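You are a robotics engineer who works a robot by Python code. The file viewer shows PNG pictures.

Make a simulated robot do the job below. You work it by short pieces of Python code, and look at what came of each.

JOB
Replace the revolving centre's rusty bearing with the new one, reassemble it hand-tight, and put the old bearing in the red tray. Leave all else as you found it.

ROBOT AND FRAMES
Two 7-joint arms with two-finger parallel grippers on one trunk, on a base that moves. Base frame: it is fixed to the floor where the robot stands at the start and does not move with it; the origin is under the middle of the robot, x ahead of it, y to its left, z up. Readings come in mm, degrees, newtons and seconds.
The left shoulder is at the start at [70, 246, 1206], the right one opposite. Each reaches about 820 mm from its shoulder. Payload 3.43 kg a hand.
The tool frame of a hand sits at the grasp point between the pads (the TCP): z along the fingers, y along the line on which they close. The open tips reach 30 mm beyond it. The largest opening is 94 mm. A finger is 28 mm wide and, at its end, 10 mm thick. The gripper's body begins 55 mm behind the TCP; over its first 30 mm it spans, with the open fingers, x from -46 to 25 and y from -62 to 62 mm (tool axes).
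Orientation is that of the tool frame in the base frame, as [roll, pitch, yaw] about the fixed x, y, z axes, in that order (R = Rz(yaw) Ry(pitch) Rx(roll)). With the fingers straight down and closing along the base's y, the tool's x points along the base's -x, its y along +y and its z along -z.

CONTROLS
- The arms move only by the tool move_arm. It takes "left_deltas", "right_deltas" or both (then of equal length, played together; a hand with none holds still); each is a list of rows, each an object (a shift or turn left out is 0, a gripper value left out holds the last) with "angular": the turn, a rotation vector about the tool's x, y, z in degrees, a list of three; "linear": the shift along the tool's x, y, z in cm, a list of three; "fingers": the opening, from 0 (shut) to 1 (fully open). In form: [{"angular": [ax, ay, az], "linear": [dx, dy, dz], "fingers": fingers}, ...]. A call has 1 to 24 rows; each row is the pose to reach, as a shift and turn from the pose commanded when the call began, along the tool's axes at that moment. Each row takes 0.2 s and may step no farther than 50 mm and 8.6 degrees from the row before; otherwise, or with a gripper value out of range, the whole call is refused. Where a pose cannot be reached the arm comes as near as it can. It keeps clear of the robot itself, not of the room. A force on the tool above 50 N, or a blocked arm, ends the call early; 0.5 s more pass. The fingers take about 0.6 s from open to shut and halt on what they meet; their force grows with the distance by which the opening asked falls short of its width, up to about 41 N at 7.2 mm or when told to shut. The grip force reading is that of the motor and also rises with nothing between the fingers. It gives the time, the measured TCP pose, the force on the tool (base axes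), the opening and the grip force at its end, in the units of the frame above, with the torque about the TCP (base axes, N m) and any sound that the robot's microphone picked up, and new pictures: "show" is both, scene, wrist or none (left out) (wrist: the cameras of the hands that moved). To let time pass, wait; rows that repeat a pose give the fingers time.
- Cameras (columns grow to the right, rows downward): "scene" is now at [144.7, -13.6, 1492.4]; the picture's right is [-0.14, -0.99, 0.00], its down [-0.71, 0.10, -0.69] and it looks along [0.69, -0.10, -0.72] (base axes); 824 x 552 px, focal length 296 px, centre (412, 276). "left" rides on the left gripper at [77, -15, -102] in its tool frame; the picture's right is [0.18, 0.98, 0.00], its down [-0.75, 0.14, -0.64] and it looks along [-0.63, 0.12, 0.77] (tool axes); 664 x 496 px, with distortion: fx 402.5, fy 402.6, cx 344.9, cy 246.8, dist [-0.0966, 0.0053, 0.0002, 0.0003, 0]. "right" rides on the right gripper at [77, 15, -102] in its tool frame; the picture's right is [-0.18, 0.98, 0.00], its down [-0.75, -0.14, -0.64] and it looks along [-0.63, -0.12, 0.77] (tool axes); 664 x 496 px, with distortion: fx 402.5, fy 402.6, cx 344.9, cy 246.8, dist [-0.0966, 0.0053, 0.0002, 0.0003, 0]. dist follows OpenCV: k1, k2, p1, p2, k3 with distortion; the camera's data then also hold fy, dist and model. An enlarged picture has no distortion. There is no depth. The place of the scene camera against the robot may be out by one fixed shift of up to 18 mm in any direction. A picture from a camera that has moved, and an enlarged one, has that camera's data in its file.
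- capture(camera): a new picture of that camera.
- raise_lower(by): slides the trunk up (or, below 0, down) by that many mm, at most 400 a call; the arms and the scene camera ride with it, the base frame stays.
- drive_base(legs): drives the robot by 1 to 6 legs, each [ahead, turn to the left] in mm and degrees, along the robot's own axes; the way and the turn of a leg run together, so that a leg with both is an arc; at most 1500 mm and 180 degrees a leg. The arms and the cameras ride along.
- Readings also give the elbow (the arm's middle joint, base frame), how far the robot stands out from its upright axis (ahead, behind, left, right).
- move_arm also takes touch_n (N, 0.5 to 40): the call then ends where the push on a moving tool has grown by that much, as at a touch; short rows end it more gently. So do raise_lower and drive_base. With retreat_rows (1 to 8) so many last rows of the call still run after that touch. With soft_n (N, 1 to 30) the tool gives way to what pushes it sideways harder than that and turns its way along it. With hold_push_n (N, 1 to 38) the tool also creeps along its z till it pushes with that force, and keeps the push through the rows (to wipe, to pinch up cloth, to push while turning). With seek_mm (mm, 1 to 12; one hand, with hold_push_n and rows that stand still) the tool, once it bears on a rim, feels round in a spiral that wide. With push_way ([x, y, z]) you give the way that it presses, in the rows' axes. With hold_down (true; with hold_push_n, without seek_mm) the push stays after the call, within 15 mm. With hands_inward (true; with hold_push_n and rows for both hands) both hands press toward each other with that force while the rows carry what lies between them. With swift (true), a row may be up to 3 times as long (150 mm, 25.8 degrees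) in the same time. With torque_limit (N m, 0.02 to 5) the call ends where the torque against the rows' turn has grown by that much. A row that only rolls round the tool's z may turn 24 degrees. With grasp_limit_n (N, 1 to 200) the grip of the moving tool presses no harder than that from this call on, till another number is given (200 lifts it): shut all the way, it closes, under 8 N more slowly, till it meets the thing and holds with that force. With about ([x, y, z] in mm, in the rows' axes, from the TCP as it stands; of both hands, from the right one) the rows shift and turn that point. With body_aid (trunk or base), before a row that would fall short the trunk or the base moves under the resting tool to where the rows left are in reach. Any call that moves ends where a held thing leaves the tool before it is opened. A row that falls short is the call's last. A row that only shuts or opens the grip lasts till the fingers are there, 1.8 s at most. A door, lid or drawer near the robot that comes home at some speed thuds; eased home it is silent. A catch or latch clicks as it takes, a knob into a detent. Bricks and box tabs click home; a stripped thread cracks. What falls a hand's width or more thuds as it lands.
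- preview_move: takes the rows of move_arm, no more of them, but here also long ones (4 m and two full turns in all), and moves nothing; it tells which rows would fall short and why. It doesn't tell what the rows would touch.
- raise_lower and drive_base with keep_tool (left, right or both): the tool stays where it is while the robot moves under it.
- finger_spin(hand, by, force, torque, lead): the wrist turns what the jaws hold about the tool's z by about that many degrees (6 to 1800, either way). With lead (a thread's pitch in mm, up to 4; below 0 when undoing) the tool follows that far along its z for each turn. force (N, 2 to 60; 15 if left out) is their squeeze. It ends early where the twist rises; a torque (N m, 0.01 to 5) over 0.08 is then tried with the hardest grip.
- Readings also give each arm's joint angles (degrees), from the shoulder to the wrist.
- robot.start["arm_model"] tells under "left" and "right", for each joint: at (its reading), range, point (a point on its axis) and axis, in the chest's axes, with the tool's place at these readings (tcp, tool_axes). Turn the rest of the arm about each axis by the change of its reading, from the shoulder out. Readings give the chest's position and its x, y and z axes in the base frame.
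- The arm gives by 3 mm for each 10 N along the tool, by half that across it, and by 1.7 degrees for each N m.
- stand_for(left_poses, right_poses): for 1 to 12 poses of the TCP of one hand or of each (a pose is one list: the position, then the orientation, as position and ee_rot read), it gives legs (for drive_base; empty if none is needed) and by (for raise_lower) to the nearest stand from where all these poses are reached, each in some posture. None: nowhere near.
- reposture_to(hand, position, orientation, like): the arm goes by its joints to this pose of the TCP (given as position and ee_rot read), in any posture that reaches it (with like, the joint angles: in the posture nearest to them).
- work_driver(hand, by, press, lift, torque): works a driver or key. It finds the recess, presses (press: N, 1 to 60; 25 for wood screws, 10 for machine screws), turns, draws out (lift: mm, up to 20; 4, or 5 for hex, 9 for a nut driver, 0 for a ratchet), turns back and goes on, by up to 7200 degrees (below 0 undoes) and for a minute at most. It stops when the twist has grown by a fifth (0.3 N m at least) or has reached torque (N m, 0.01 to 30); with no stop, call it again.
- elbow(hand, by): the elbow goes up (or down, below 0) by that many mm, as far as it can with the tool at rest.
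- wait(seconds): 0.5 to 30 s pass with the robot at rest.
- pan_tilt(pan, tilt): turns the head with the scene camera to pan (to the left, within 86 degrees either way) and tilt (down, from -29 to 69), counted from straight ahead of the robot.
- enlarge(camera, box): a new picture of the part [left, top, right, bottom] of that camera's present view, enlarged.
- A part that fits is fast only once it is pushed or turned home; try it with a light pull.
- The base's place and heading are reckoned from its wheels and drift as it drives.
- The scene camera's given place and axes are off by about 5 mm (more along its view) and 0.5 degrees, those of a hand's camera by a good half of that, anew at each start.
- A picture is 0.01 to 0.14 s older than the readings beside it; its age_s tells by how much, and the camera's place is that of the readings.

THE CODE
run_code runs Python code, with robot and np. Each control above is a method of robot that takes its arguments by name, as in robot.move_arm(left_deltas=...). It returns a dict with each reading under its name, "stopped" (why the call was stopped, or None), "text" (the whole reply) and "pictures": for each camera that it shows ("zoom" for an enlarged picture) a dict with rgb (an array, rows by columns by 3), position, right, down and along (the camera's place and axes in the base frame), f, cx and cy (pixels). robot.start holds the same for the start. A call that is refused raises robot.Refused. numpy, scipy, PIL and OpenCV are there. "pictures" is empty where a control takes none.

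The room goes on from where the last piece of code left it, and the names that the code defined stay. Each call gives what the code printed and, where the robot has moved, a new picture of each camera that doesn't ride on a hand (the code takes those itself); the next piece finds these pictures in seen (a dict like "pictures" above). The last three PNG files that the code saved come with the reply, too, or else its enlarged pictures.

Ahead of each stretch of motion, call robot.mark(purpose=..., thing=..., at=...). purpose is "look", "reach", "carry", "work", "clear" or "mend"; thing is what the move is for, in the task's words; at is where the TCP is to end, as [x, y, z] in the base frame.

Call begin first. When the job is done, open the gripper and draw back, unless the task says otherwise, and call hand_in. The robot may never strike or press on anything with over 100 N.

Request:
begin()

```text
The code runs in /workdir/runs/start0.
time_s: 0.0
left_position: [553.7, 190.8, 1168.5]
left_ee_rot: [179.9, 0.1, 179.9]
left_force: [0.1, 0.2, 0.3]
left_wrist_torque: [0.01, 0.0, 0.04]
left_opening: 93.9
left_gripper_force: 0.0
left_joint angles: [150.0, 6.3, 15.9, 81.7, 10.3, -84.1, 39.8]
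left_elbow: [240.5, 268.2, 1440.7]
right_position: [383.2, -180.3, 1108.2]
right_ee_rot: [179.9, 0.0, -179.9]
right_force: [0.1, 0.0, 0.8]
right_wrist_torque: [-0.01, 0.0, 0.0]
right_opening: 94.1
right_gripper_force: 0.0
right_joint angles: [165.4, 30.7, 26.9, 127.2, -20.6, -70.0, 65.0]
right_elbow: [161.2, -384.0, 1446.4]
trunk travel left (down, up): [-786.0, 54.0]
robot x, y, heading: [1.4, -1.7, 0.1]
stands out: [614.0, 272.0, 332.0, 457.0]
chest position: [1.5, -0.3, 1205.6]
chest axes: [[1.0, 0.0, -0.0001], [0.0, 1.0, 0.0], [0.0001, 0.0, 1.0]]
head pan, tilt: [-8.2, 46.0]
at 0 s; pictures: scene
```

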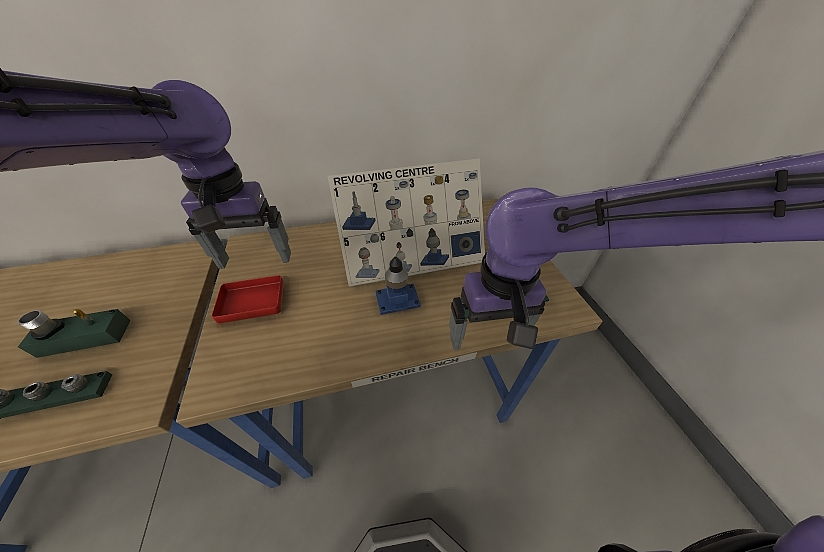

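```python
from PIL import Image
def save(p,n): Image.fromarray(np.asarray(p['rgb']).astype('uint8')).save(n)
r=robot.enlarge(camera='scene',box=[320,150,500,290]); save(r['pictures']['zoom'],'a.png')
r=robot.enlarge(camera='scene',box=[350,240,450,330]); save(r['pictures']['zoom'],'b.png')
r=robot.enlarge(camera='scene',box=[0,290,150,430]); save(r['pictures']['zoom'],'c.png')
print(r['text']); print({k:v for k,v in r['pictures']['zoom'].items() if k!='rgb'})
print(robot.start.keys()); print(robot.start['arm_model'])
```

```text
3.94 times; it has an f, cx and cy of its own
{'position': array([ 144.7,  -13.6, 1492.4]), 'right': array([-0.142 , -0.9899,  0.    ]), 'down': array([-0.7126,  0.1023, -0.6941]), 'along': array([ 0.687 , -0.0986, -0.7199]), 'f': 1167.7, 'cx': 1624.5, 'cy': -55.2, 'age_s': 0.053}
dict_keys(['stopped', 'text', 'time_s', 'left_position', 'left_ee_rot', 'left_force', 'left_wrist_torque', 'left_opening', 'left_gripper_force', 'left_joint angles', 'left_elbow', 'right_position', 'right_ee_rot', 'right_force', 'right_wrist_torque', 'right_opening', 'right_gripper_force', 'right_joint angles', 'right_elbow', 'trunk travel left (down, up)', 'robot x, y, heading', 'stands out', 'chest position', 'chest axes', 'head pan, tilt', 'pictures', 'arm_model'])
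{'left': {'at': [149.99, 6.34, 15.88, 81.68, 10.26, -84.14, 39.76], 'range': [[-66.0, 170.0], [-23.0, 147.0], [-147.0, 147.0], [2.0, 144.0], [-164.0, 164.0], [-164.0, 164.0], [-172.0, 172.0]], 'point': [[69.8, 177.1, 0.1], [69.8, 246.3, 0.1], [113.0, 255.9, 74.8], [238.9, 270.2, 235.8], [347.3, 247.5, 228.2], [554.5, 190.0, 154.2], [554.6, 190.0, 99.2]], 'axis': [[0.0, -1.0, 0.0], [-0.866, 0.0, 0.5], [-0.4969, -0.1105, -0.8607], [0.1839, 0.9559, -0.2289], [-0.911, 0.2532, 0.3255], [-0.5554, -0.665, 0.4993], [-0.0014, -0.0002, 1.0]], 'slides': [False, False, False, False, False, False, False], 'tcp': [554.8, 190.0, -35.8], 'tool_axes': [[-1.0, 0.0014, -0.0014], [0.0014, 1.0, 0.0002], [0.0014, 0.0002, -1.0]]}, 'right': {'at': [165.36, 30.67, 26.88, 127.18, -20.65, -70.03, 64.95], 'range': [[-66.0, 170.0], [-23.0, 147.0], [-147.0, 147.0], [2.0, 144.0], [-164.0, 164.0], [-164.0, 164.0], [-172.0, 172.0]], 'point': [[69.8, -177.0, 0.1], [69.8, -246.2, 0.1], [88.7, -290.5, 72.4], [160.1, -382.4, 241.0], [246.2, -321.3, 206.6], [383.3, -180.7, 91.8], [383.4, -180.7, 36.8]], 'axis': [[0.0, -1.0, 0.0], [0.9676, 0.0, -0.2527], [0.2173, -0.51, 0.8322], [-0.3225, 0.7672, 0.5544], [0.6026, 0.6181, -0.5048], [0.7857, -0.3648, -0.4996], [0.0012, 0.0012, -1.0]], 'slides': [False, False, False, False, False, False, False], 'tcp': [383.5, -180.5, -98.2], 'tool_axes': [[-1.0, -0.0016, -0.0012], [-0.0016, 1.0, 0.0012], [0.0012, 0.0012, -1.0]]}}
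at 0 s; pictures: a.png, b.png, c.png
```

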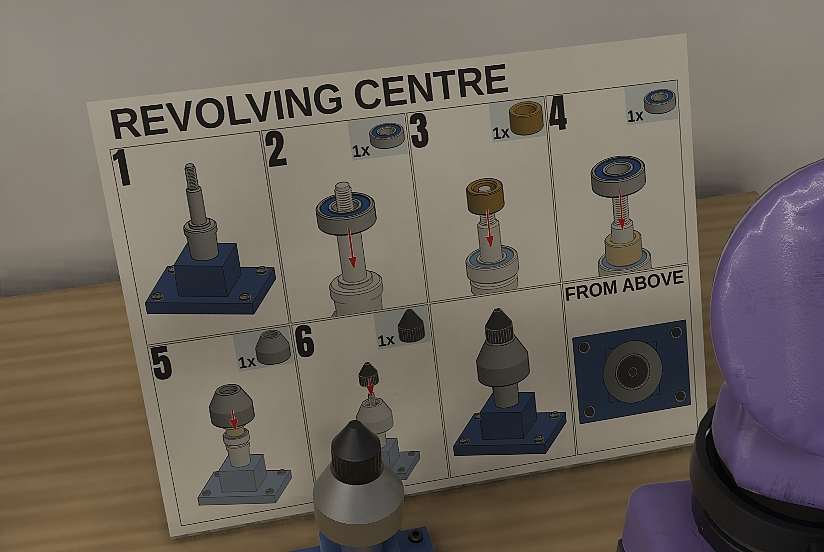

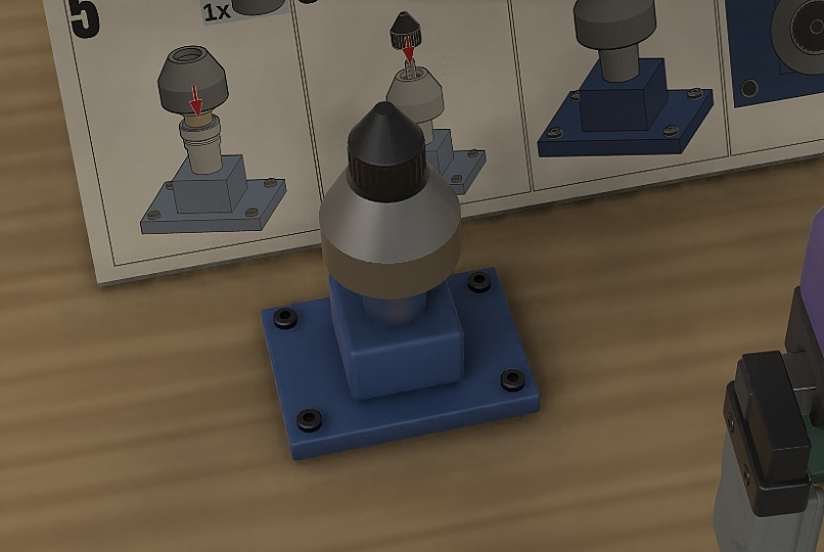

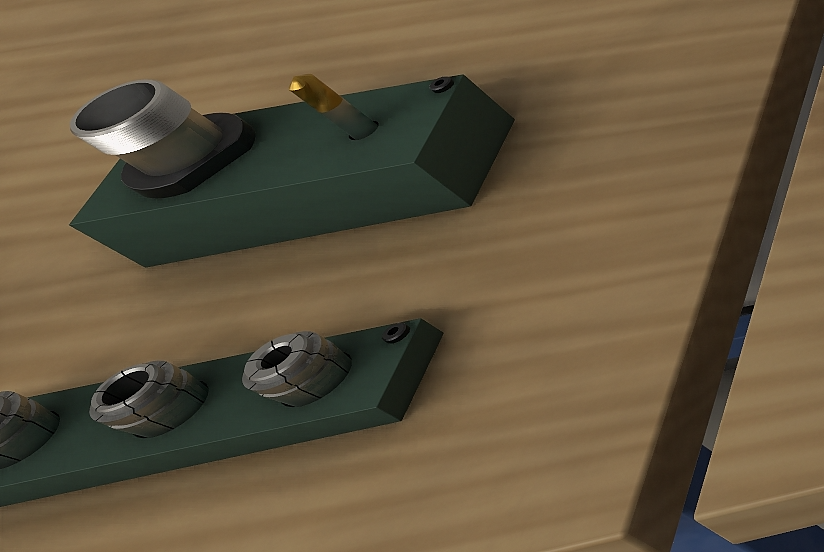

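```python
r=robot.capture(camera='right'); R0=r['pictures']['right']; save(R0,'a.png')
print({k:v for k,v in R0.items() if k!='rgb'})
r=robot.capture(camera='left'); L0=r['pictures']['left']; save(L0,'b.png')
r=robot.enlarge(camera='scene',box=[365,165,485,245]); save(r['pictures']['zoom'],'c.png')
S0=robot.capture(camera='scene')['pictures']['scene']
```

```text
{'position': array([ 305.5, -165.2, 1209.5]), 'right': array([0.1844, 0.9828, 0.0024]), 'down': array([ 0.7529, -0.1428,  0.6425]), 'along': array([ 0.6319, -0.1168, -0.7662]), 'f': 402.5, 'cx': 344.9, 'cy': 246.8, 'fy': 402.6, 'dist': array([-0.0966,  0.0053,  0.0002,  0.0003,  0.    ]), 'model': 'radial', 'age_s': 0.023}
at 0 s; pictures: a.png, b.png, c.png
```

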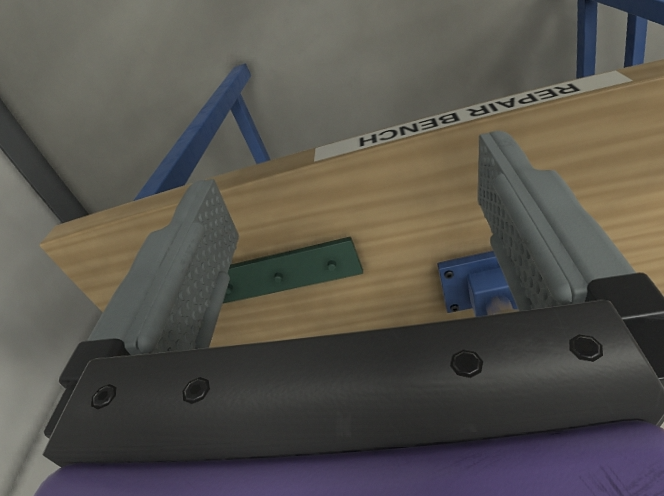

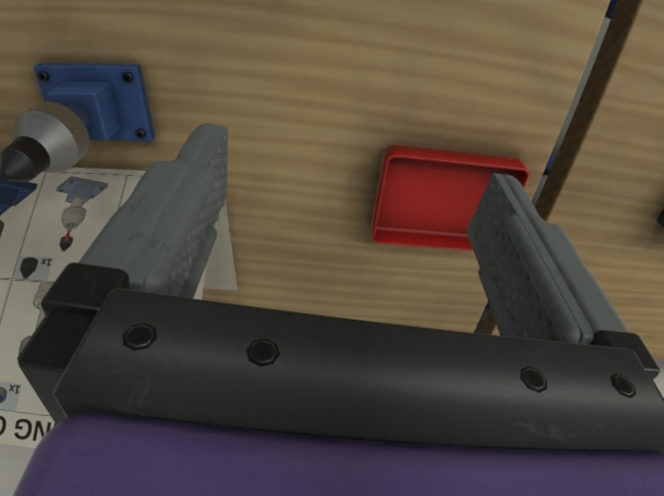

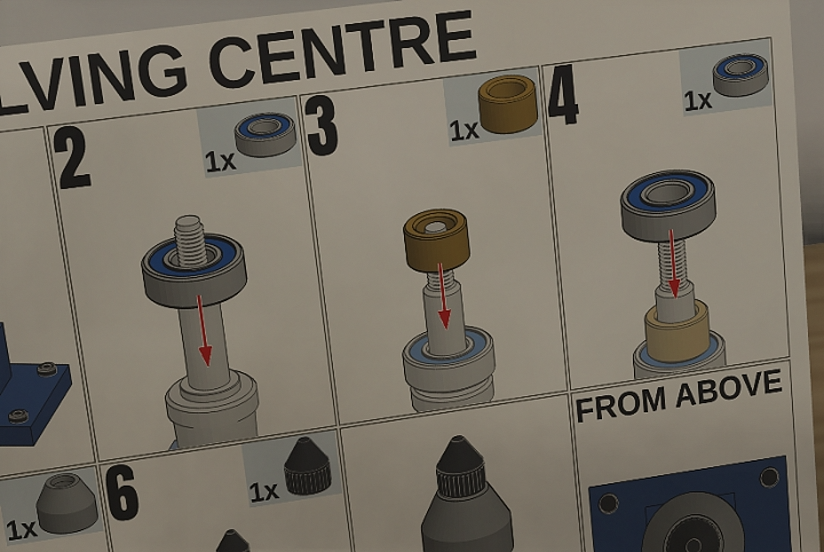

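```python
import cv2
from scipy.spatial.transform import Rotation as Rot
def ray(p,u,v):
    if 'dist' in p and p.get('dist') is not None:
        K=np.array([[p['f'],0,p['cx']],[0,p.get('fy',p['f']),p['cy']],[0,0,1.]])
        x,y=cv2.undistortPoints(np.array([[[u,v]]],float),K,np.array(p['dist'],float))[0,0]
    else:
        x=(u-p['cx'])/p['f']; y=(v-p['cy'])/p.get('fy',p['f'])
    d=np.array(p['along'])+x*np.array(p['right'])+y*np.array(p['down'])
    return np.array(p['position'],float), d/np.linalg.norm(d)
def proj(p,P):
    P=np.atleast_2d(np.array(P,float))-np.array(p['position'])
    M=np.linalg.inv(np.array([p['right'],p['down'],p['along']]).T)
    c=P@M.T; x=c[:,0]/c[:,2]; y=c[:,1]/c[:,2]
    if p.get('dist') is not None:
        k1,k2,p1,p2,k3=p['dist']; r2=x*x+y*y; s=1+k1*r2+k2*r2*r2+k3*r2**3
        x,y=x*s+2*p1*x*y+p2*(r2+2*x*x), y*s+p1*(r2+2*y*y)+2*p2*x*y
    return np.c_[p['cx']+p['f']*x,p['cy']+p.get('fy',p['f'])*y].squeeze()
def tri(*obs):
    A=np.zeros((3,3));b=np.zeros(3);rs=[]
    for p,u,v in obs:
        o,d=ray(p,u,v);M=np.eye(3)-np.outer(d,d);A+=M;b+=M@o;rs.append((o,M))
    X=np.linalg.solve(A,b)
    return X.round(1),[round(float(np.linalg.norm(M@(X-o))),1) for o,M in rs]
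def onz(p,u,v,z):
    o,d=ray(p,u,v); return (o+d*(z-o[2])/d[2]).round(1)
def zoom(cam,box,name=None):
    p=robot.enlarge(camera=cam,box=[int(b) for b in box])['pictures']['zoom']
    if name: save(p,name)
    return p
ZR=zoom('right',[200,200,400,350],'a.png')
ZR2=zoom('right',[410,220,550,325],'b.png')
ZL=zoom('left',[0,45,200,195],'c.png')
ZS=zoom('scene',[350,240,450,330])
print({k:v for k,v in ZR.items() if k!='rgb'})
```

```text
{'position': array([ 305.5, -165.2, 1209.5]), 'right': array([0.1844, 0.9828, 0.0024]), 'down': array([ 0.7529, -0.1428,  0.6425]), 'along': array([ 0.6319, -0.1168, -0.7662]), 'f': 1312.1, 'cx': 482.3, 'cy': 154.8, 'age_s': 0.023}
at 0 s; pictures: a.png, b.png, c.png
```

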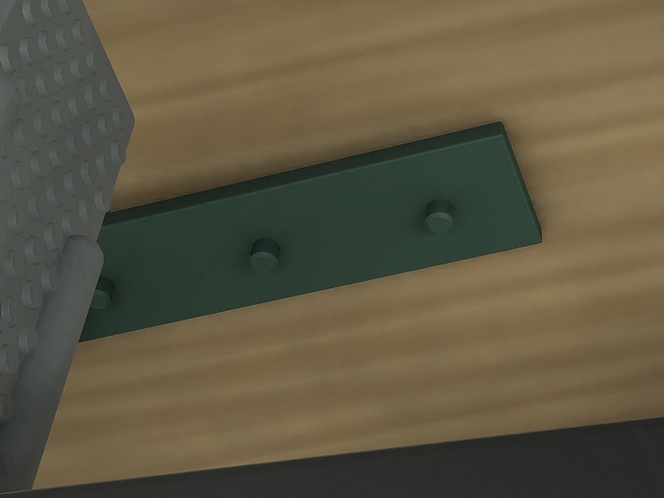

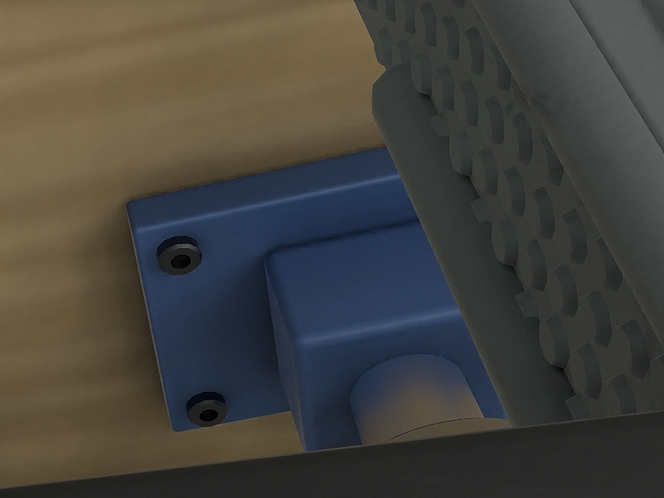

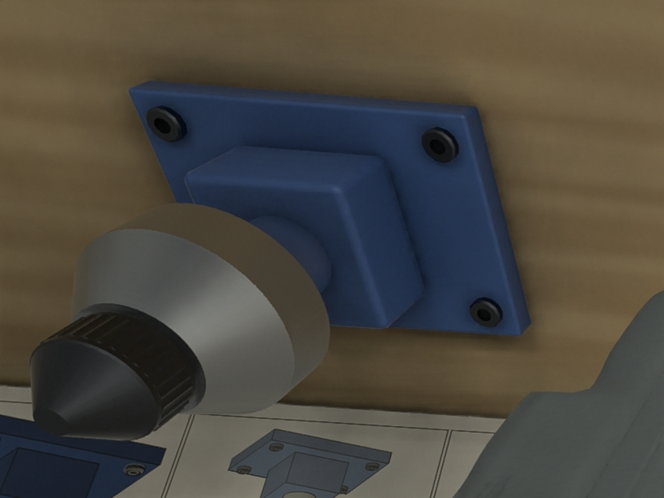

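```python
print('NR',tri((ZS,513,379),(ZR2,180,260),(ZL,163,124)), tri((ZR2,180,260),(ZL,163,124)))
print('FR',tri((ZS,479,281),(ZR2,208,414)))
print('NL',tri((ZS,309,419),(ZL,438,145)))
print('FL',tri((ZS,285,317),(ZL,484,314)))
print('tip',tri((ZS,385,105),(ZL,47,421)))
for z in (860,865,870,875,880):
    print(z,[onz(ZR2,180,260,z),onz(ZR2,208,414,z)],[onz(ZL,163,124,z),onz(ZL,438,145,z),onz(ZL,484,314,z)])
    print('   ',[onz(ZS,*uv,z) for uv in [(513,379),(479,281),(309,419),(285,317)]])
```

```text
NR (array([ 638.6, -101.8,  878.9]), [6.6, 5.3, 1.5]) (array([ 640.4, -105.2,  879. ]), [1.9, 1.9])
FR (array([710.6, -94.5, 866.4]), [5.9, 5.9])
NL (array([623.5,  -8.6, 885.3]), [3.2, 3.2])
FL (array([681.7,  -2.2, 885.8]), [3.4, 3.4])
tip (array([ 656.5,  -48.7, 1027.2]), [1.5, 1.5])
860 [array([ 662.1, -102.5,  860. ]), array([725.9, -95.8, 860. ])] [array([ 646.4, -117. ,  860. ]), array([636. , -23.3, 860. ]), array([699. , -16.7, 860. ])]
    [array([649.4, -98.4, 860. ]), array([709.8, -91.6, 860. ]), array([639.9,  -6.6, 860. ]), array([ 7.004e+02, -1.000e-01,  8.600e+02])]
865 [array([ 657. , -103.4,  865. ]), array([719.9, -96.8, 865. ])] [array([ 644.3, -113.5,  865. ]), array([634.1, -20.9, 865. ]), array([696.3, -14.4, 865. ])]
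    [array([645.4, -97.7, 865. ]), array([705.4, -91. , 865. ]), array([636. ,  -6.7, 865. ]), array([ 6.961e+02, -2.000e-01,  8.650e+02])]
870 [array([ 651.9, -104.3,  870. ]), array([713.9, -97.8, 870. ])] [array([ 642.3, -109.9,  870. ]), array([632.2, -18.5, 870. ]), array([693.6, -12.1, 870. ])]
    [array([641.4, -97. , 870. ]), array([700.9, -90.4, 870. ]), array([632.1,  -6.7, 870. ]), array([ 6.917e+02, -3.000e-01,  8.700e+02])]
875 [array([ 646.8, -105.2,  875. ]), array([707.9, -98.8, 875. ])] [array([ 640.2, -106.4,  875. ]), array([630.2, -16. , 875. ]), array([690.9,  -9.7, 875. ])]
    [array([637.4, -96.4, 875. ]), array([696.4, -89.7, 875. ]), array([628.2,  -6.8, 875. ]), array([ 6.873e+02, -4.000e-01,  8.750e+02])]
880 [array([ 641.7, -106.1,  880. ]), array([701.8, -99.8, 880. ])] [array([ 638.2, -102.8,  880. ]), array([628.3, -13.6, 880. ]), array([688.2,  -7.4, 880. ])]
    [array([633.5, -95.7, 880. ]), array([692. , -89.1, 880. ]), array([624.3,  -6.8, 880. ]), array([ 6.829e+02, -5.000e-01,  8.800e+02])]
at 0 s; pictures: none, as the robot has not moved
```

```python
print('pegs',[onz(ZR,*uv,880) for uv in [(439,222),(263,262),(99,299)]])
print('strip',[onz(ZR,*uv,873) for uv in [(503,135),(541,241)]])
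print('tray L',[onz(L0,*uv,888) for uv in [(388,150),(527,165),(373,241)]])
print('tray S',[onz(S0,*uv,888) for uv in [(220,283),(283,275),(282,305),(212,318)]])
print('bench edge',[onz(S0,*uv,866) for uv in [(178,421),(400,369),(601,321),(548,260),(228,238)]])
print('bench edge R',[onz(R0,*uv,866) for uv in [(42,244),(315,160),(630,83)]])
print('card bottom',[onz(S0,*uv,866) for uv in [(349,286),(482,263)]])
poses=[[665,-57,1090,180,0,180],[665,-57,950,180,0,180],[650,-200,890,180,0,180],[670,-450,890,180,0,180]]
print(robot.stand_for(right_poses=poses,left_poses=[[665,-57,950,180,0,180],[665,-57,1060,180,0,180],[680,270,900,180,0,180]]))
```

```text
pegs [array([ 604. , -235.5,  880. ]), array([ 611.2, -300.3,  880. ]), array([ 618.2, -363.8,  880. ])]
strip [array([ 575.9, -208.2,  873. ]), array([ 626.1, -203.4,  873. ])]
tray L [array([656.7, 253.4, 888. ]), array([644. , 406.2, 888. ]), array([778.7, 265.7, 888. ])]
tray S [array([770.4, 434.2, 888. ]), array([777.5, 266.2, 888. ]), array([666. , 251.7, 888. ]), array([648.3, 418. , 888. ])]
bench edge [array([410.9, 420. , 866. ]), array([458. , -31.2, 866. ]), array([ 515.2, -556. ,  866. ]), array([ 750.8, -526.4,  866. ]), array([1005.2,  486.1,  866. ])]
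bench edge R [array([ 518.1, -566.5,  866. ]), array([ 478.1, -225.6,  866. ]), array([450.8,  63.1, 866. ])]
card bottom [array([728.8,  83.6, 866. ]), array([ 766.8, -319.8,  866. ])]
{'stopped': None, 'text': 'legs: [[225.0, 0.0]]\nby: 0.0', 'legs': [[225.0, 0.0]], 'by': 0.0, 'pictures': {}}
at 0 s; pictures: scene
```

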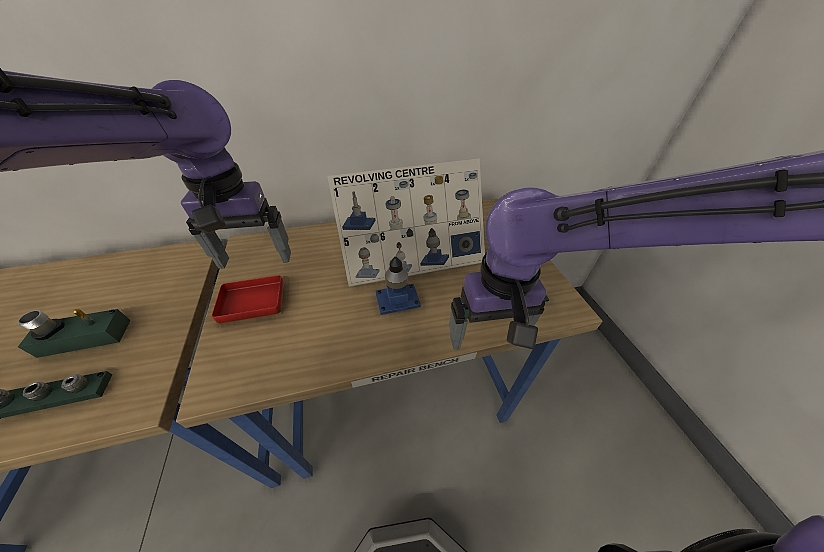

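```python
for d in (150,175,200):
  for yaw in (174,180,200):
    rp=[[665-d,-57,1090,180,0,yaw],[665-d,-57,950,180,0,yaw],[604-d,-235,895,180,0,yaw],[630-d,-495,895,180,0,yaw],[680-d,-400,895,180,0,yaw]]
    print(d,yaw,robot.stand_for(right_poses=rp)['legs'],end=' | ')
  for yaw in (180,150):
    lp=[[665-d,-57,960,180,0,yaw],[665-d,-57,1060,180,0,yaw],[712-d,335,895,180,0,yaw]]
    print('L',yaw,robot.stand_for(left_poses=lp)['legs'],end=' | ')
  print()
o,dv=ray(S0,329,176)
for z in (1080,1100,1120,1140): print(z,onz(S0,329,176,z),onz(S0,480,160,z))
```

```text
150 174 [] | 150 180 [] | 150 200 [] | L 180 [[75.0, 0.0]] | L 150 [[75.0, 0.0]] | 
175 174 [] | 175 180 [] | 175 200 [] | L 180 [[75.0, 0.0]] | L 150 [[75.0, 0.0]] | 
200 174 [] | 200 180 [] | 200 200 [] | L 180 [] | L 150 [] | 
1080 [ 966.3  108.9 1080. ] [1003.9 -350.4 1080. ]
1100 [ 926.5  103.  1100. ] [ 962.2 -334.1 1100. ]
1120 [ 886.6   97.  1120. ] [ 920.5 -317.7 1120. ]
1140 [ 846.8   91.1 1140. ] [ 878.9 -301.4 1140. ]
at 0 s; pictures: scene
```

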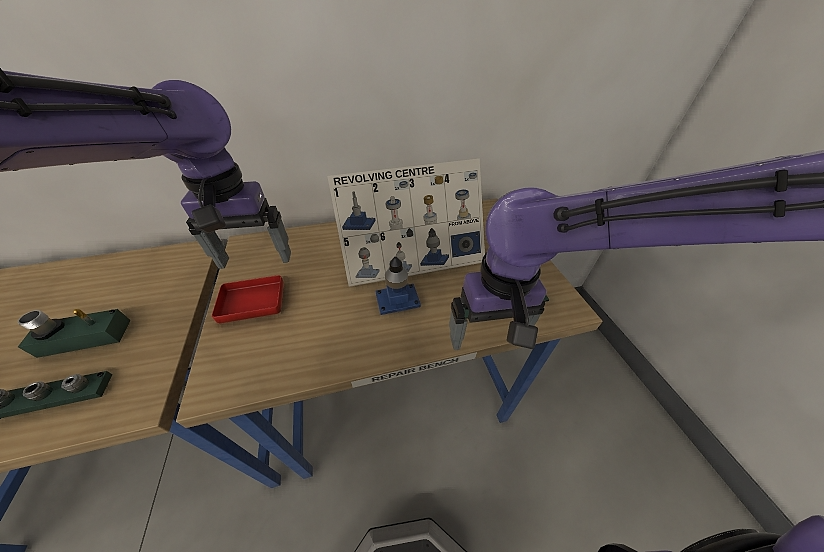

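```python
robot.mark(purpose='reach',thing='revolving centre',at=[593,-180,1108])
st=robot.drive_base(legs=[[210,0]]); print(st['text'])
S1=st['pictures']['scene']
R1=robot.capture(camera='right')['pictures']['right']; save(R1,'a.png')
L1=robot.capture(camera='left')['pictures']['left']; save(L1,'b.png')
```

```text
time_s: 2.1
left_position: [760.8, 188.9, 1168.5]
left_ee_rot: [179.9, -0.1, 179.9]
left_force: [-0.1, 0.6, -0.9]
left_wrist_torque: [0.02, 0.05, -0.02]
left_opening: 93.9
left_gripper_force: 0.1
left_joint angles: [150.0, 6.3, 15.9, 81.7, 10.3, -84.1, 39.8]
left_elbow: [440.9, 267.8, 1442.4]
right_position: [588.1, -180.7, 1106.8]
right_ee_rot: [179.8, -0.2, 179.9]
right_force: [0.0, 0.1, -0.7]
right_wrist_torque: [0.0, 0.05, -0.02]
right_opening: 94.1
right_gripper_force: 0.1
right_joint angles: [165.4, 30.7, 26.9, 127.2, -20.6, -70.0, 65.0]
right_elbow: [364.1, -384.2, 1447.7]
trunk travel left (down, up): [-786.0, 54.0]
robot x, y, heading: [203.6, 0.5, -0.1]
stands out: [617.0, 272.0, 332.0, 457.0]
chest position: [205.8, 0.5, 1205.5]
chest axes: [[1.0, -0.001, -0.0022], [0.001, 1.0, 0.0], [0.0022, 0.0, 1.0]]
head pan, tilt: [-8.2, 46.0]
at 2 s; pictures: scene, a.png, b.png
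```

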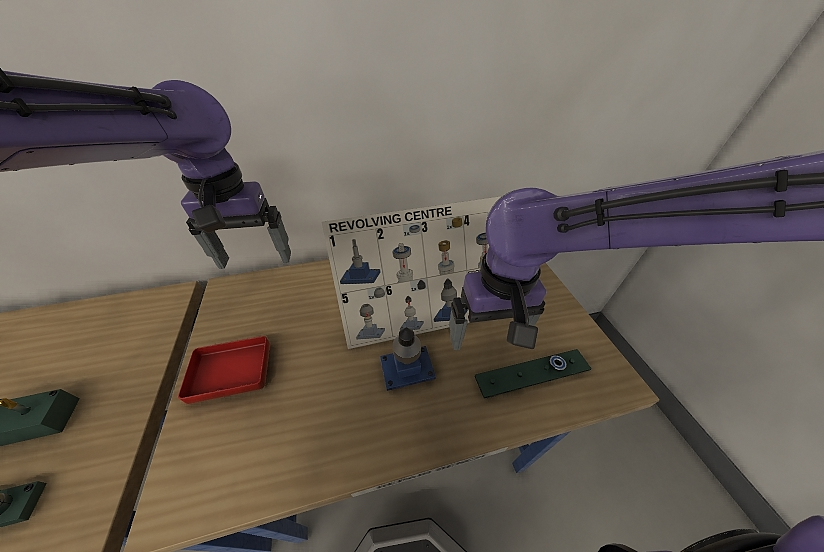

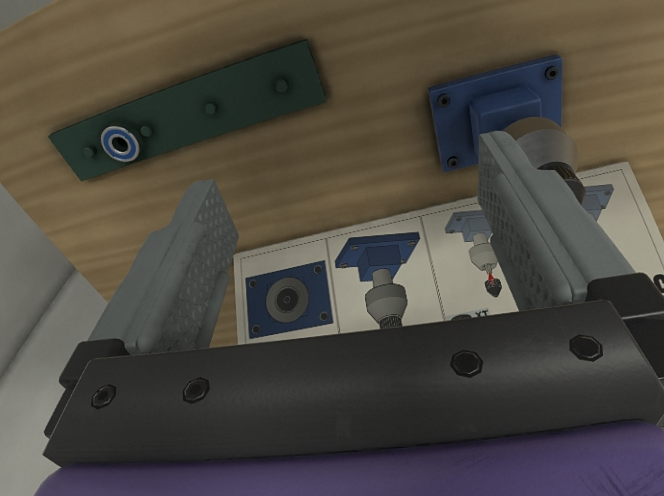

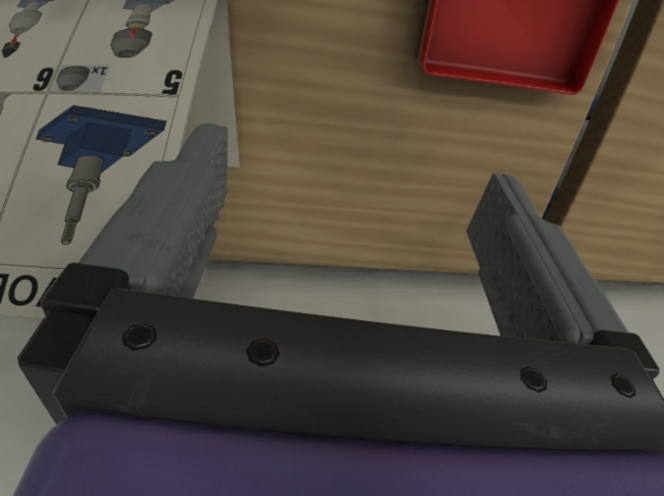

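```python
ZS1=zoom('scene',[470,325,600,412],'a.png')
ZR1=zoom('right',[50,90,190,195],'b.png')
ZR1b=zoom('right',[410,45,630,210],'c.png')
```

```text
at 2 s; pictures: a.png, b.png, c.png
```

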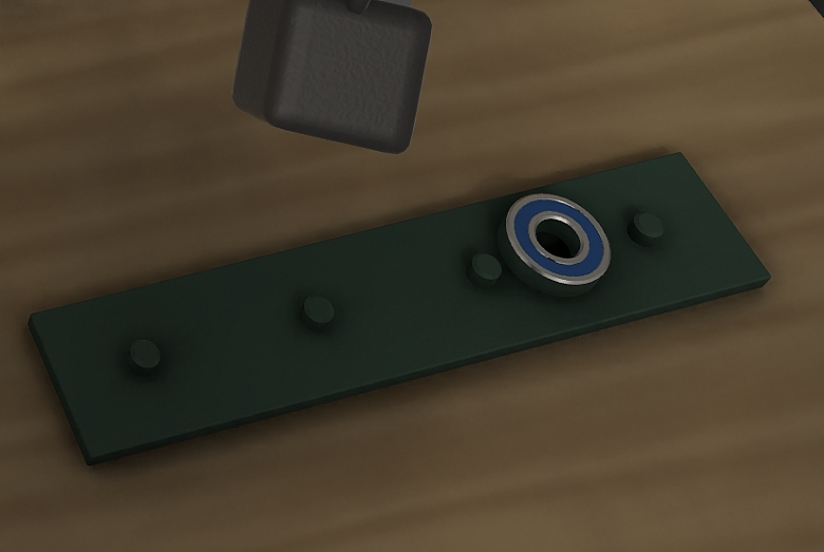

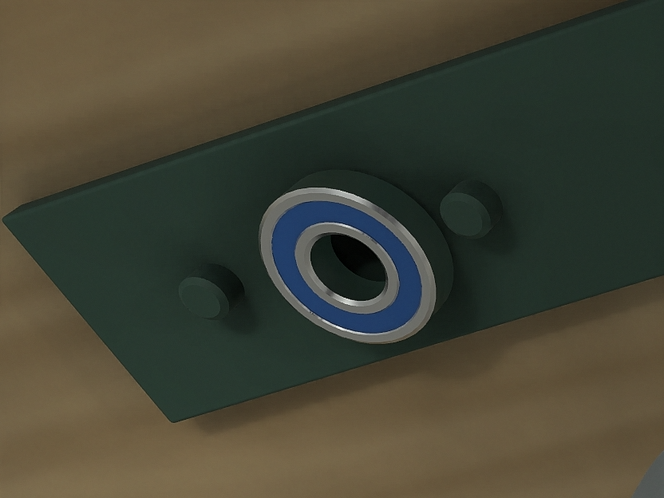

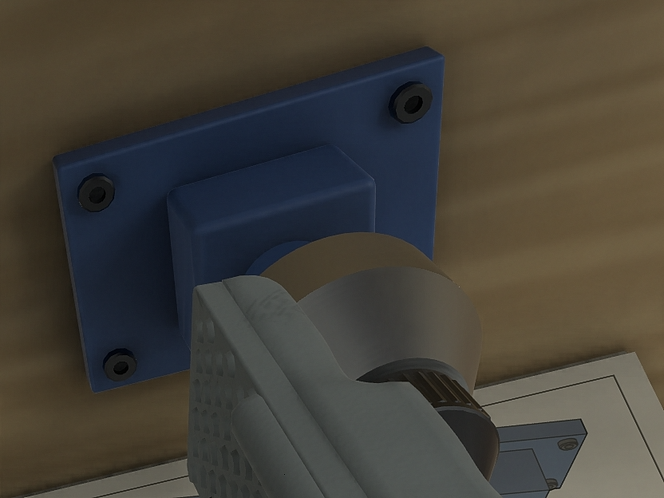

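```python
ZR1c=zoom('right',[190,30,340,142],'a.png')
ZS1b=zoom('scene',[360,322,465,392],'b.png')
print('peg3',tri((ZR,99,299),(ZR1,466,215)),tri((ZS1,487,266),(ZR1,466,215)))
print('peg4',tri((ZS1,649,226),(ZR1,202,298)))
print('brg',tri((ZS1,558,239),(ZR1,347,266)))
print('NR',tri((ZR2,180,260),(ZR1b,97,194)),'FR',tri((ZR2,208,414),(ZR1b,121,367)))
for z in (876,880,884):
    a=[onz(ZR1b,*uv,z) for uv in [(97,194),(121,367),(413,104)]]
    print(z,a,np.linalg.norm(a[0]-a[1]),np.linalg.norm(a[0]-a[2]),(a[1]+a[2])/2)
    print('  ',[onz(ZR1,*uv,z) for uv in [(466,215),(202,298),(347,266)]])
    print('  ',[onz(ZS1,*uv,z) for uv in [(145,353),(319,310),(487,266),(649,226),(558,239)]])
```

```text
peg3 (array([ 620.3, -365.2,  877.9]), [0.1, 0.1]) (array([ 616.6, -358.1,  881. ]), [4.9, 4.9])
peg4 (array([ 612.8, -403.4,  906.9]), [4.7, 4.7])
brg (array([ 612.7, -371.7,  906. ]), [4.8, 4.8])
NR (array([ 643.2, -105.6,  878.6]), [0.2, 0.2]) FR (array([703.2, -99.3, 878.9]), [0.3, 0.3])
876 [array([ 644.3, -105. ,  876. ]), array([704.9, -98.5, 876. ]), array([634.8, -14.5, 876. ])] 60.94760044497242 90.99725270578227 [669.85 -56.5  876.  ]
   [array([ 620.9, -366.5,  876. ]), array([ 627.7, -432.5,  876. ]), array([ 626.8, -397.4,  876. ])]
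   [array([ 602.5, -226.3,  876. ]), array([ 608.7, -290.8,  876. ]), array([ 615.8, -355.7,  876. ]), array([ 622. , -419.9,  876. ]), array([ 621.9, -385.3,  876. ])]
880 [array([ 642.7, -105.7,  880. ]), array([702.6, -99.3, 880. ]), array([633.4, -16.3, 880. ])] 60.240932927702886 89.88242319830948 [668.  -57.8 880. ]
   [array([ 619.6, -364. ,  880. ]), array([ 626.3, -429.3,  880. ]), array([ 625.4, -394.6,  880. ])]
   [array([ 600.9, -224.9,  880. ]), array([ 607., -289.,  880.]), array([ 614.1, -353.5,  880. ]), array([ 620.2, -417.3,  880. ]), array([ 620.1, -382.9,  880. ])]
884 [array([ 641.1, -106.4,  884. ]), array([ 700.3, -100.1,  884. ]), array([631.9, -18.1, 884. ])] 59.53427584173669 88.77798150442486 [666.1 -59.1 884. ]
   [array([ 618.3, -361.6,  884. ]), array([ 625. , -426.1,  884. ]), array([ 624. , -391.8,  884. ])]
   [array([ 599.2, -223.5,  884. ]), array([ 605.4, -287.2,  884. ]), array([ 612.3, -351.2,  884. ]), array([ 618.4, -414.6,  884. ]), array([ 618.4, -380.5,  884. ])]
at 2 s; pictures: a.png, b.png
```

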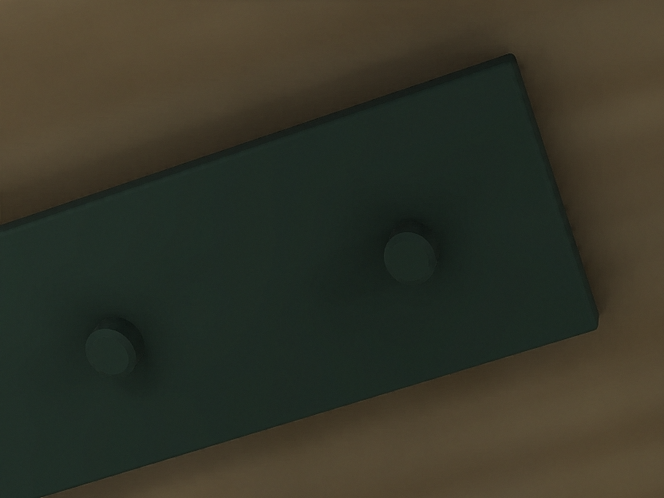

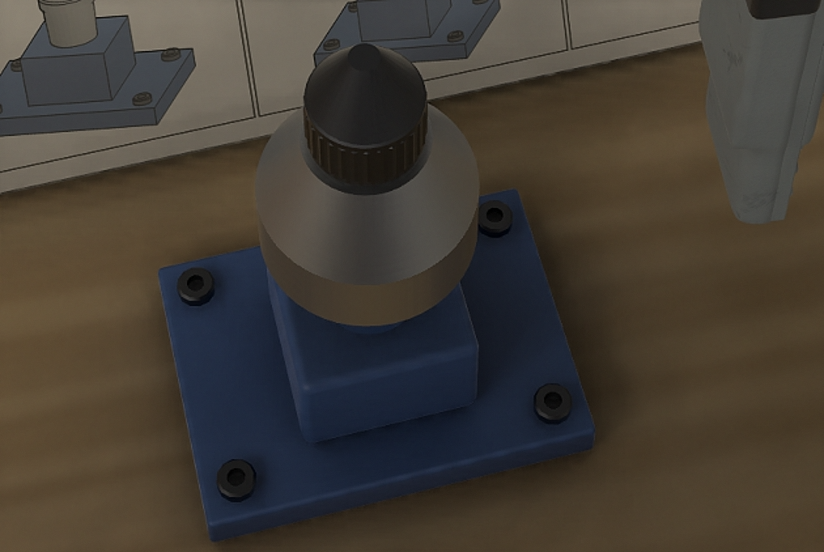

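```python
from scipy.optimize import least_squares
zs=879.5
NR,FR,NL=[onz(ZR1b,*uv,zs) for uv in [(97,194),(121,367),(413,104)]]; FL=FR+NL-NR
zp=879
PEG=[onz(ZR1c,409,258,zp),onz(ZR1c,110,352,zp),onz(ZR1,466,215,zp),onz(ZR1,202,298,zp)]
print(PEG)
obs=[(ZS1b,(553,401),NR),(ZS1b,(494,215),FR),(ZS1b,(236,478),NL),(ZS1b,(195,284),FL)]+[(ZS1,uv,P) for uv,P in zip([(145,353),(319,310),(487,266),(649,226)],PEG)]
def corr(p,x):
    q=dict(p); Rm=Rot.from_rotvec(np.radians(x[3:6])).as_matrix()
    q['position']=np.array(p['position'])+x[:3]
    for k in ('right','down','along'): q[k]=Rm@np.array(p[k])
    return q
f=lambda x:np.concatenate([proj(corr(p,x),P)-uv for p,uv,P in obs]+[x[:3]/10,x[3:]/0.5])
s=least_squares(f,np.zeros(6)); SC=s.x; print(SC.round(2),s.fun.round(1))
AX=((FR+NL)/2)[:2]; print(AX)
def z_on(p,u,v,r=0):
    o,d=ray(p,u,v); h=d[:2]/np.linalg.norm(d[:2]); t=((AX-o[:2])@h-r)/np.linalg.norm(d[:2]); P=o+t*d
    return P.round(1)
q=corr(ZS1b,SC); q0=corr(ZS,SC)
print('tip',z_on(q,365,56),z_on(q0,385,107), tri((q,365,56),(q0,385,107)))
print('knurl top sides',z_on(q,304,97),z_on(q,427,95),'front',z_on(q,366,149,15),z_on(q0,387,166,15))
print('knurl bot front',z_on(q,367,185,15),z_on(q0,388,201,15))
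print('hous sides',z_on(q,256,192),z_on(q,480,188),'front',z_on(q,369,285,28),z_on(q0,391,266,28),'bot',z_on(q,370,326,28),z_on(q0,393,299,28))
print(z_on(q,368,195,17))
```

```text
[array([ 606.2, -235.4,  879. ]), array([ 612.9, -300. ,  879. ]), array([ 619.9, -364.6,  879. ]), array([ 626.7, -430.1,  879. ])]
[-0.37 -6.82  0.32 -0.18 -0.46 -0.09] [ 0.   0.4 -0.1  0.4  0.3 -0.2 -0.1 -1.1  0.5  1.4 -0.2  0.1 -1.2  0.5
  0.7 -1.4 -0.  -0.7  0.  -0.4 -0.9 -0.2]
[668.25 -57.6 ]
tip [ 668.3  -57.6 1021.7] [ 668.2  -58.  1021.2] (array([ 669.2,  -57.9, 1020.3]), [0.2, 0.2])
knurl top sides [ 669.3  -42.4 1005.7] [ 665.8  -72.5 1005.3] front [ 653.4  -55.7 1004.4] [ 653.3  -56.5 1003.9]
knurl bot front [653.4 -55.7 988. ] [653.3 -56.2 984.7]
hous sides [669.  -28.8 965.4] [662.3 -86.1 964.8] front [640.5 -54.2 962.3] [640.4 -55.2 960.9] bot [640.4 -54.3 941.2] [640.3 -55.3 941.2]
[651.4 -55.7 986.7]
at 2 s; pictures: none, as the robot has not moved
```

```python
FA=zoom('right',[140,165,300,285],'a.png'); FB=zoom('right',[430,120,590,240],'b.png')
def pose(st,h): return np.array(st[h+'_position'],float),Rot.from_euler('xyz',st[h+'_ee_rot'],degrees=True).as_matrix()
p,Rm=pose(st,'right')
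for y,F in ((-47,FA),(47,FB)):
    print(proj(F,[p+Rm@np.array([x,y,z]) for z in (30,0) for x in (14,0,-14)]).round(0))
print(Rm.T@(FA['position']-p), [Rm.T@FA[k] for k in ('right','down','along')])
```

```text
[[302.  20.]
 [358. 145.]
 [409. 258.]
 [201. 209.]
 [274. 344.]
 [338. 462.]]
[[150.  38.]
 [148. 180.]
 [147. 305.]
 [246. 205.]
 [236. 361.]
 [228. 495.]]
[  76.6846122    15.92357226 -102.17798245] [array([-0.18258347,  0.98321605,  0.00289474]), array([-0.75170022, -0.13773366, -0.64501256]), array([-0.6337783, -0.1198669,  0.7641786])]
at 2 s; pictures: a.png, b.png
```

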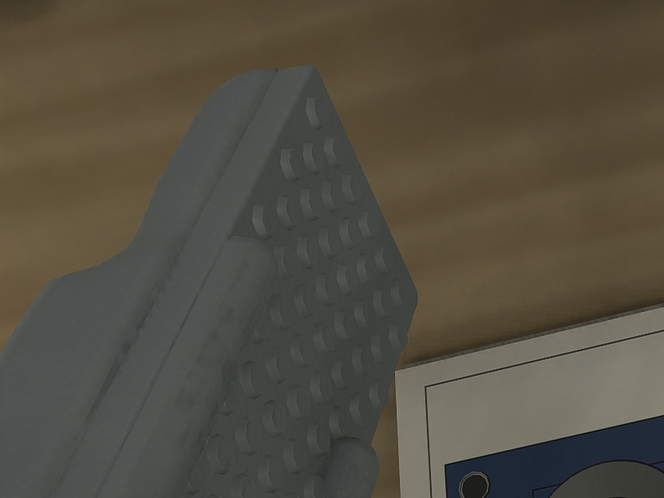

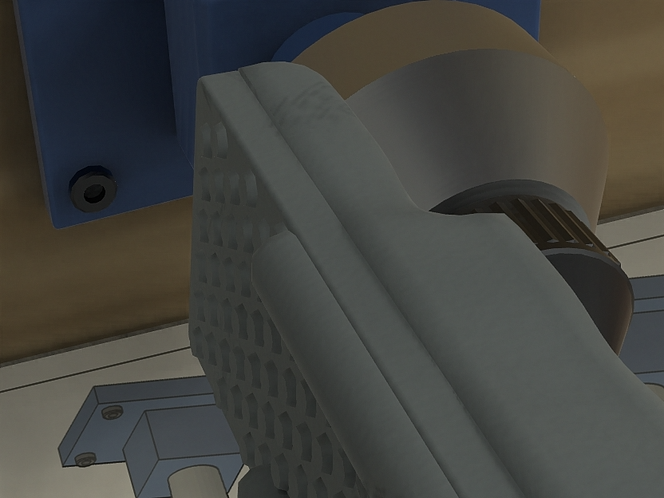

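```python
from scipy.interpolate import PchipInterpolator
from scipy.spatial.transform import Slerp
def Rdown(yaw): return Rot.from_euler('xyz',[180,0,yaw],degrees=True).as_matrix()
def blend(pts,rad):
    pts=[np.array(p,float) for p in pts]; out=[pts[0]]
    for i in range(1,len(pts)-1):
        a,b,c=pts[i-1:i+2]; la=np.linalg.norm(a-b); lc=np.linalg.norm(c-b)
        r=rad[i-1] if hasattr(rad,'__len__') else rad
        A=b+(a-b)/la*min(r,la*(0.95 if i==1 else 0.5)); C=b+(c-b)/lc*min(r,lc*(0.95 if i==len(pts)-2 else 0.5))
        for t in np.linspace(0,1,15): out.append((1-t)**2*A+2*t*(1-t)*b+t*t*C)
    out.append(pts[-1]); out=np.array(out)
    s=np.r_[0,np.cumsum(np.linalg.norm(np.diff(out,axis=0),axis=1))]
    return out,s
def plan(h,pts,yaw=None,Rt=None,op=None,step=30,rad=30,rot_span=(0,1),op_span=(0,1),nmin=2):
    p0,R0_=pose(st,h)
    if Rt is None: Rt=R0_ if yaw is None else Rdown(yaw)
    P,s=blend([p0]+list(pts),rad); L=s[-1]
    rv=Rot.from_matrix(R0_.T@Rt).as_rotvec(degrees=True); o0=st[h+'_opening']
    n=max(nmin,int(np.ceil(L/step*1.25)))
    while True:
        t=np.arange(1,n+1)/n; u=0.5*t+0.5*(3*t*t-2*t**3)
        ur=np.clip((u-rot_span[0])/(rot_span[1]-rot_span[0]),0,1)
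        if np.max(np.diff(np.r_[0,ur]))*np.linalg.norm(rv)<8.4: break
        n+=1
    rows=[]
    for ui,uri in zip(u,ur):
        q=np.array([np.interp(ui*L,s,P[:,k]) for k in range(3)])
        row={'linear':(R0_.T@(q-p0)/10).round(4).tolist(),'angular':(rv*uri).round(3).tolist()}
        if op is not None:
            uo=np.clip((ui-op_span[0])/(op_span[1]-op_span[0]),0,1)
            if uo>0: row['fingers']=float(np.clip(op/94,0,1))
        rows.append(row)
    return rows
def brief(h='right'):
    print({k.replace(h+'_',''):(np.round(v,2).tolist() if not isinstance(v,(str,type(None))) else v) for k,v in st.items() if (k.startswith(h) and 'elbow' not in k) or k in('stopped','time_s')})
    known=('time_s','left_','right_','trunk','robot x','stands','chest','head')
    for l in st['text'].split('\n'):
        if not l.startswith(known): print('  >',l)
def mv(h,rows,**kw):
    global st
    st=robot.move_arm(**{h+'_deltas':rows},**kw); brief(h); return st
def go(h,pts,kw={},**k): return mv(h,plan(h,pts,**k),**kw)
st1=st
rows=plan('right',[[AX[0],AX[1],1075],[AX[0],AX[1],1058]],yaw=180,op=50,rad=25)
print(len(rows),robot.preview_move(right_deltas=rows)['text'])
robot.mark(purpose='reach',thing="revolving centre's tip",at=[AX[0],AX[1],1019])
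mv('right',rows)
R2=robot.capture(camera='right')['pictures']['right']; save(R2,'a.png')
F2=zoom('right',[250,120,470,285],'b.png'); st2=st
```

```text
7 every row is in reach
{'stopped': None, 'time_s': 3.9, 'position': [667.6, -57.1, 1059.5], 'ee_rot': [-179.7, 0.2, -179.9], 'force': [0.1, 0.5, -0.1], 'wrist_torque': [-0.02, 0.05, 0.0], 'opening': 50.3, 'gripper_force': 0.0, 'joint angles': [142.5, 7.5, 38.4, 102.4, -16.9, -64.7, 67.9], "right joints allow a turn about the tool's z of": [120.0, -310.0]}
  > right joints allow a turn about the tool's z of: [120.0, -310.0]
at 4 s; pictures: scene, a.png, b.png
```

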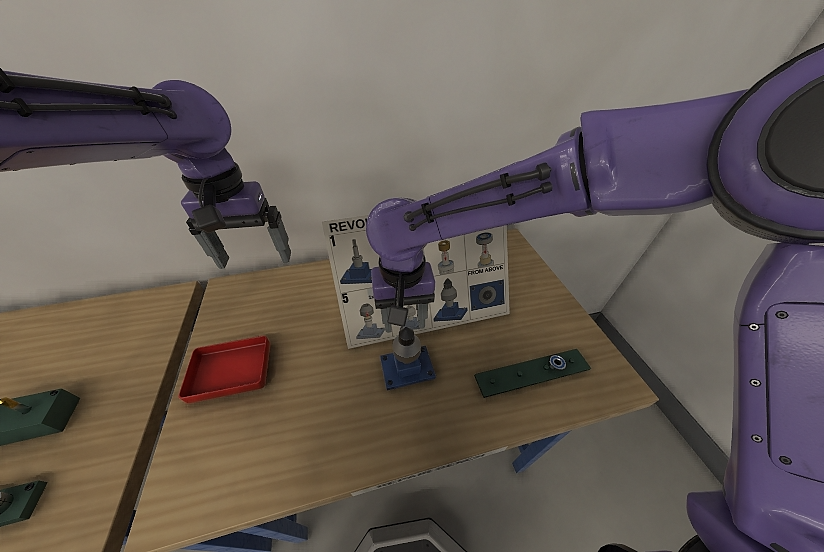

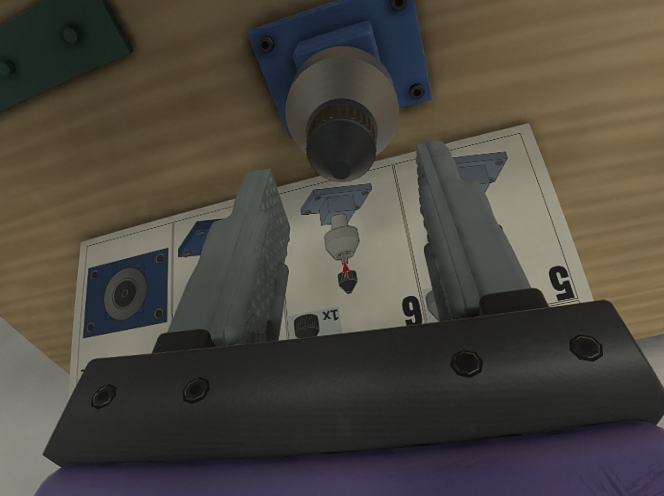

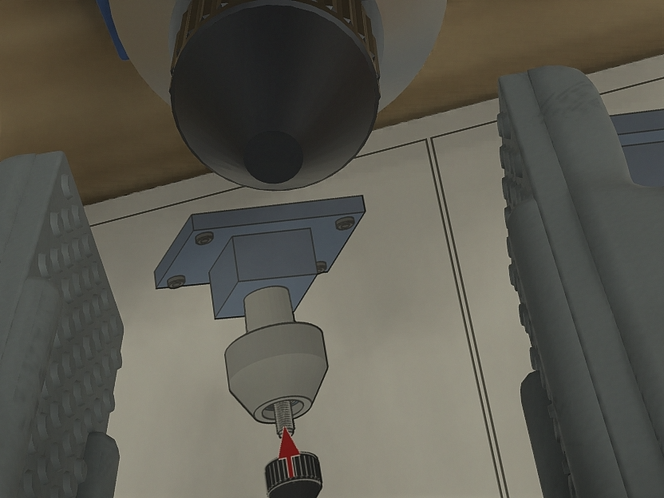

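```python
G2=zoom('right',[240,0,440,150],'a.png')
for s_,F in ((robot.start,R0),(st1,FA),(st2,F2)):
    p,Rm=pose(s_,'right'); print((Rm.T@(F['position']-p)).round(2),[(Rm.T@F[k]).round(4) for k in ('right','along')])
def intool(F,s_,h='right'):
    p,Rm=pose(s_,h); q=dict(F); q['position']=Rm.T@(F['position']-p)
    for k in ('right','down','along'): q[k]=Rm.T@F[k]
    return q
T0=intool(F2,st2)
def intool0(F):
    q=dict(F)
    for k in ('position','right','down','along'): q[k]=T0[k]
    return q
fo=[(FA,94.1,1,-1,(315,66)),(FA,94.1,-1,-1,(418,298)),(FB,94.1,1,1,(197,78)),(FB,94.1,-1,1,(191,350)),(F2,50.3,1,-1,(64,151)),(F2,50.3,-1,-1,(124,328)),(F2,50.3,1,1,(498,76))]
def ff(x): return np.concatenate([(proj(corr(intool0(F),x[:6]),[sx*x[6],sy*(o/2+x[7]),x[8]])-uv)/1.5 for F,o,sx,sy,uv in fo]+[x[:3]/3,x[3:6]/0.3,[(x[8]-30)/0.5]])
s=least_squares(ff,np.r_[np.zeros(6),14,0,30]); print(s.x.round(2),s.fun.round(1)); HC=s.x[:6]
def cam(F,s_,h='right',hc=None):
    q=corr(intool0(F),HC if hc is None else hc); p,Rm=pose(s_,h); q['position']=p+Rm@q['position']
    for k in ('right','down','along'): q[k]=Rm@q[k]
    return q
for z in (1018,1021,1024): print(onz(cam(F2,st2),273,157,z),onz(F2,273,157,z))
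```

```text
[  77.67   15.41 -101.27] [array([-1.861e-01,  9.825e-01, -7.000e-04]), array([-0.6317, -0.1192,  0.766 ])]
[  76.68   15.92 -102.18] [array([-0.1826,  0.9832,  0.0029]), array([-0.6338, -0.1199,  0.7642])]
[  79.32   15.4  -102.16] [array([-1.844e-01,  9.829e-01,  4.000e-04]), array([-0.6305, -0.1186,  0.7669])]
[-0.88 -1.3   3.17  0.35  0.22 -0.14 14.    1.06 29.91] [-0.7 -1.8  1.4  0.8  1.   1.4 -1.  -3.  -0.9 -0.5  0.3  2.4 -0.1  1.5
 -0.3 -0.4  1.1  1.2  0.7 -0.5 -0.2]
[ 665.5  -60.  1018. ] [ 666.9  -58.4 1018. ]
[ 663.8  -59.7 1021. ] [ 665.3  -58.1 1021. ]
[ 662.2  -59.3 1024. ] [ 663.6  -57.7 1024. ]
at 4 s; pictures: a.png
```

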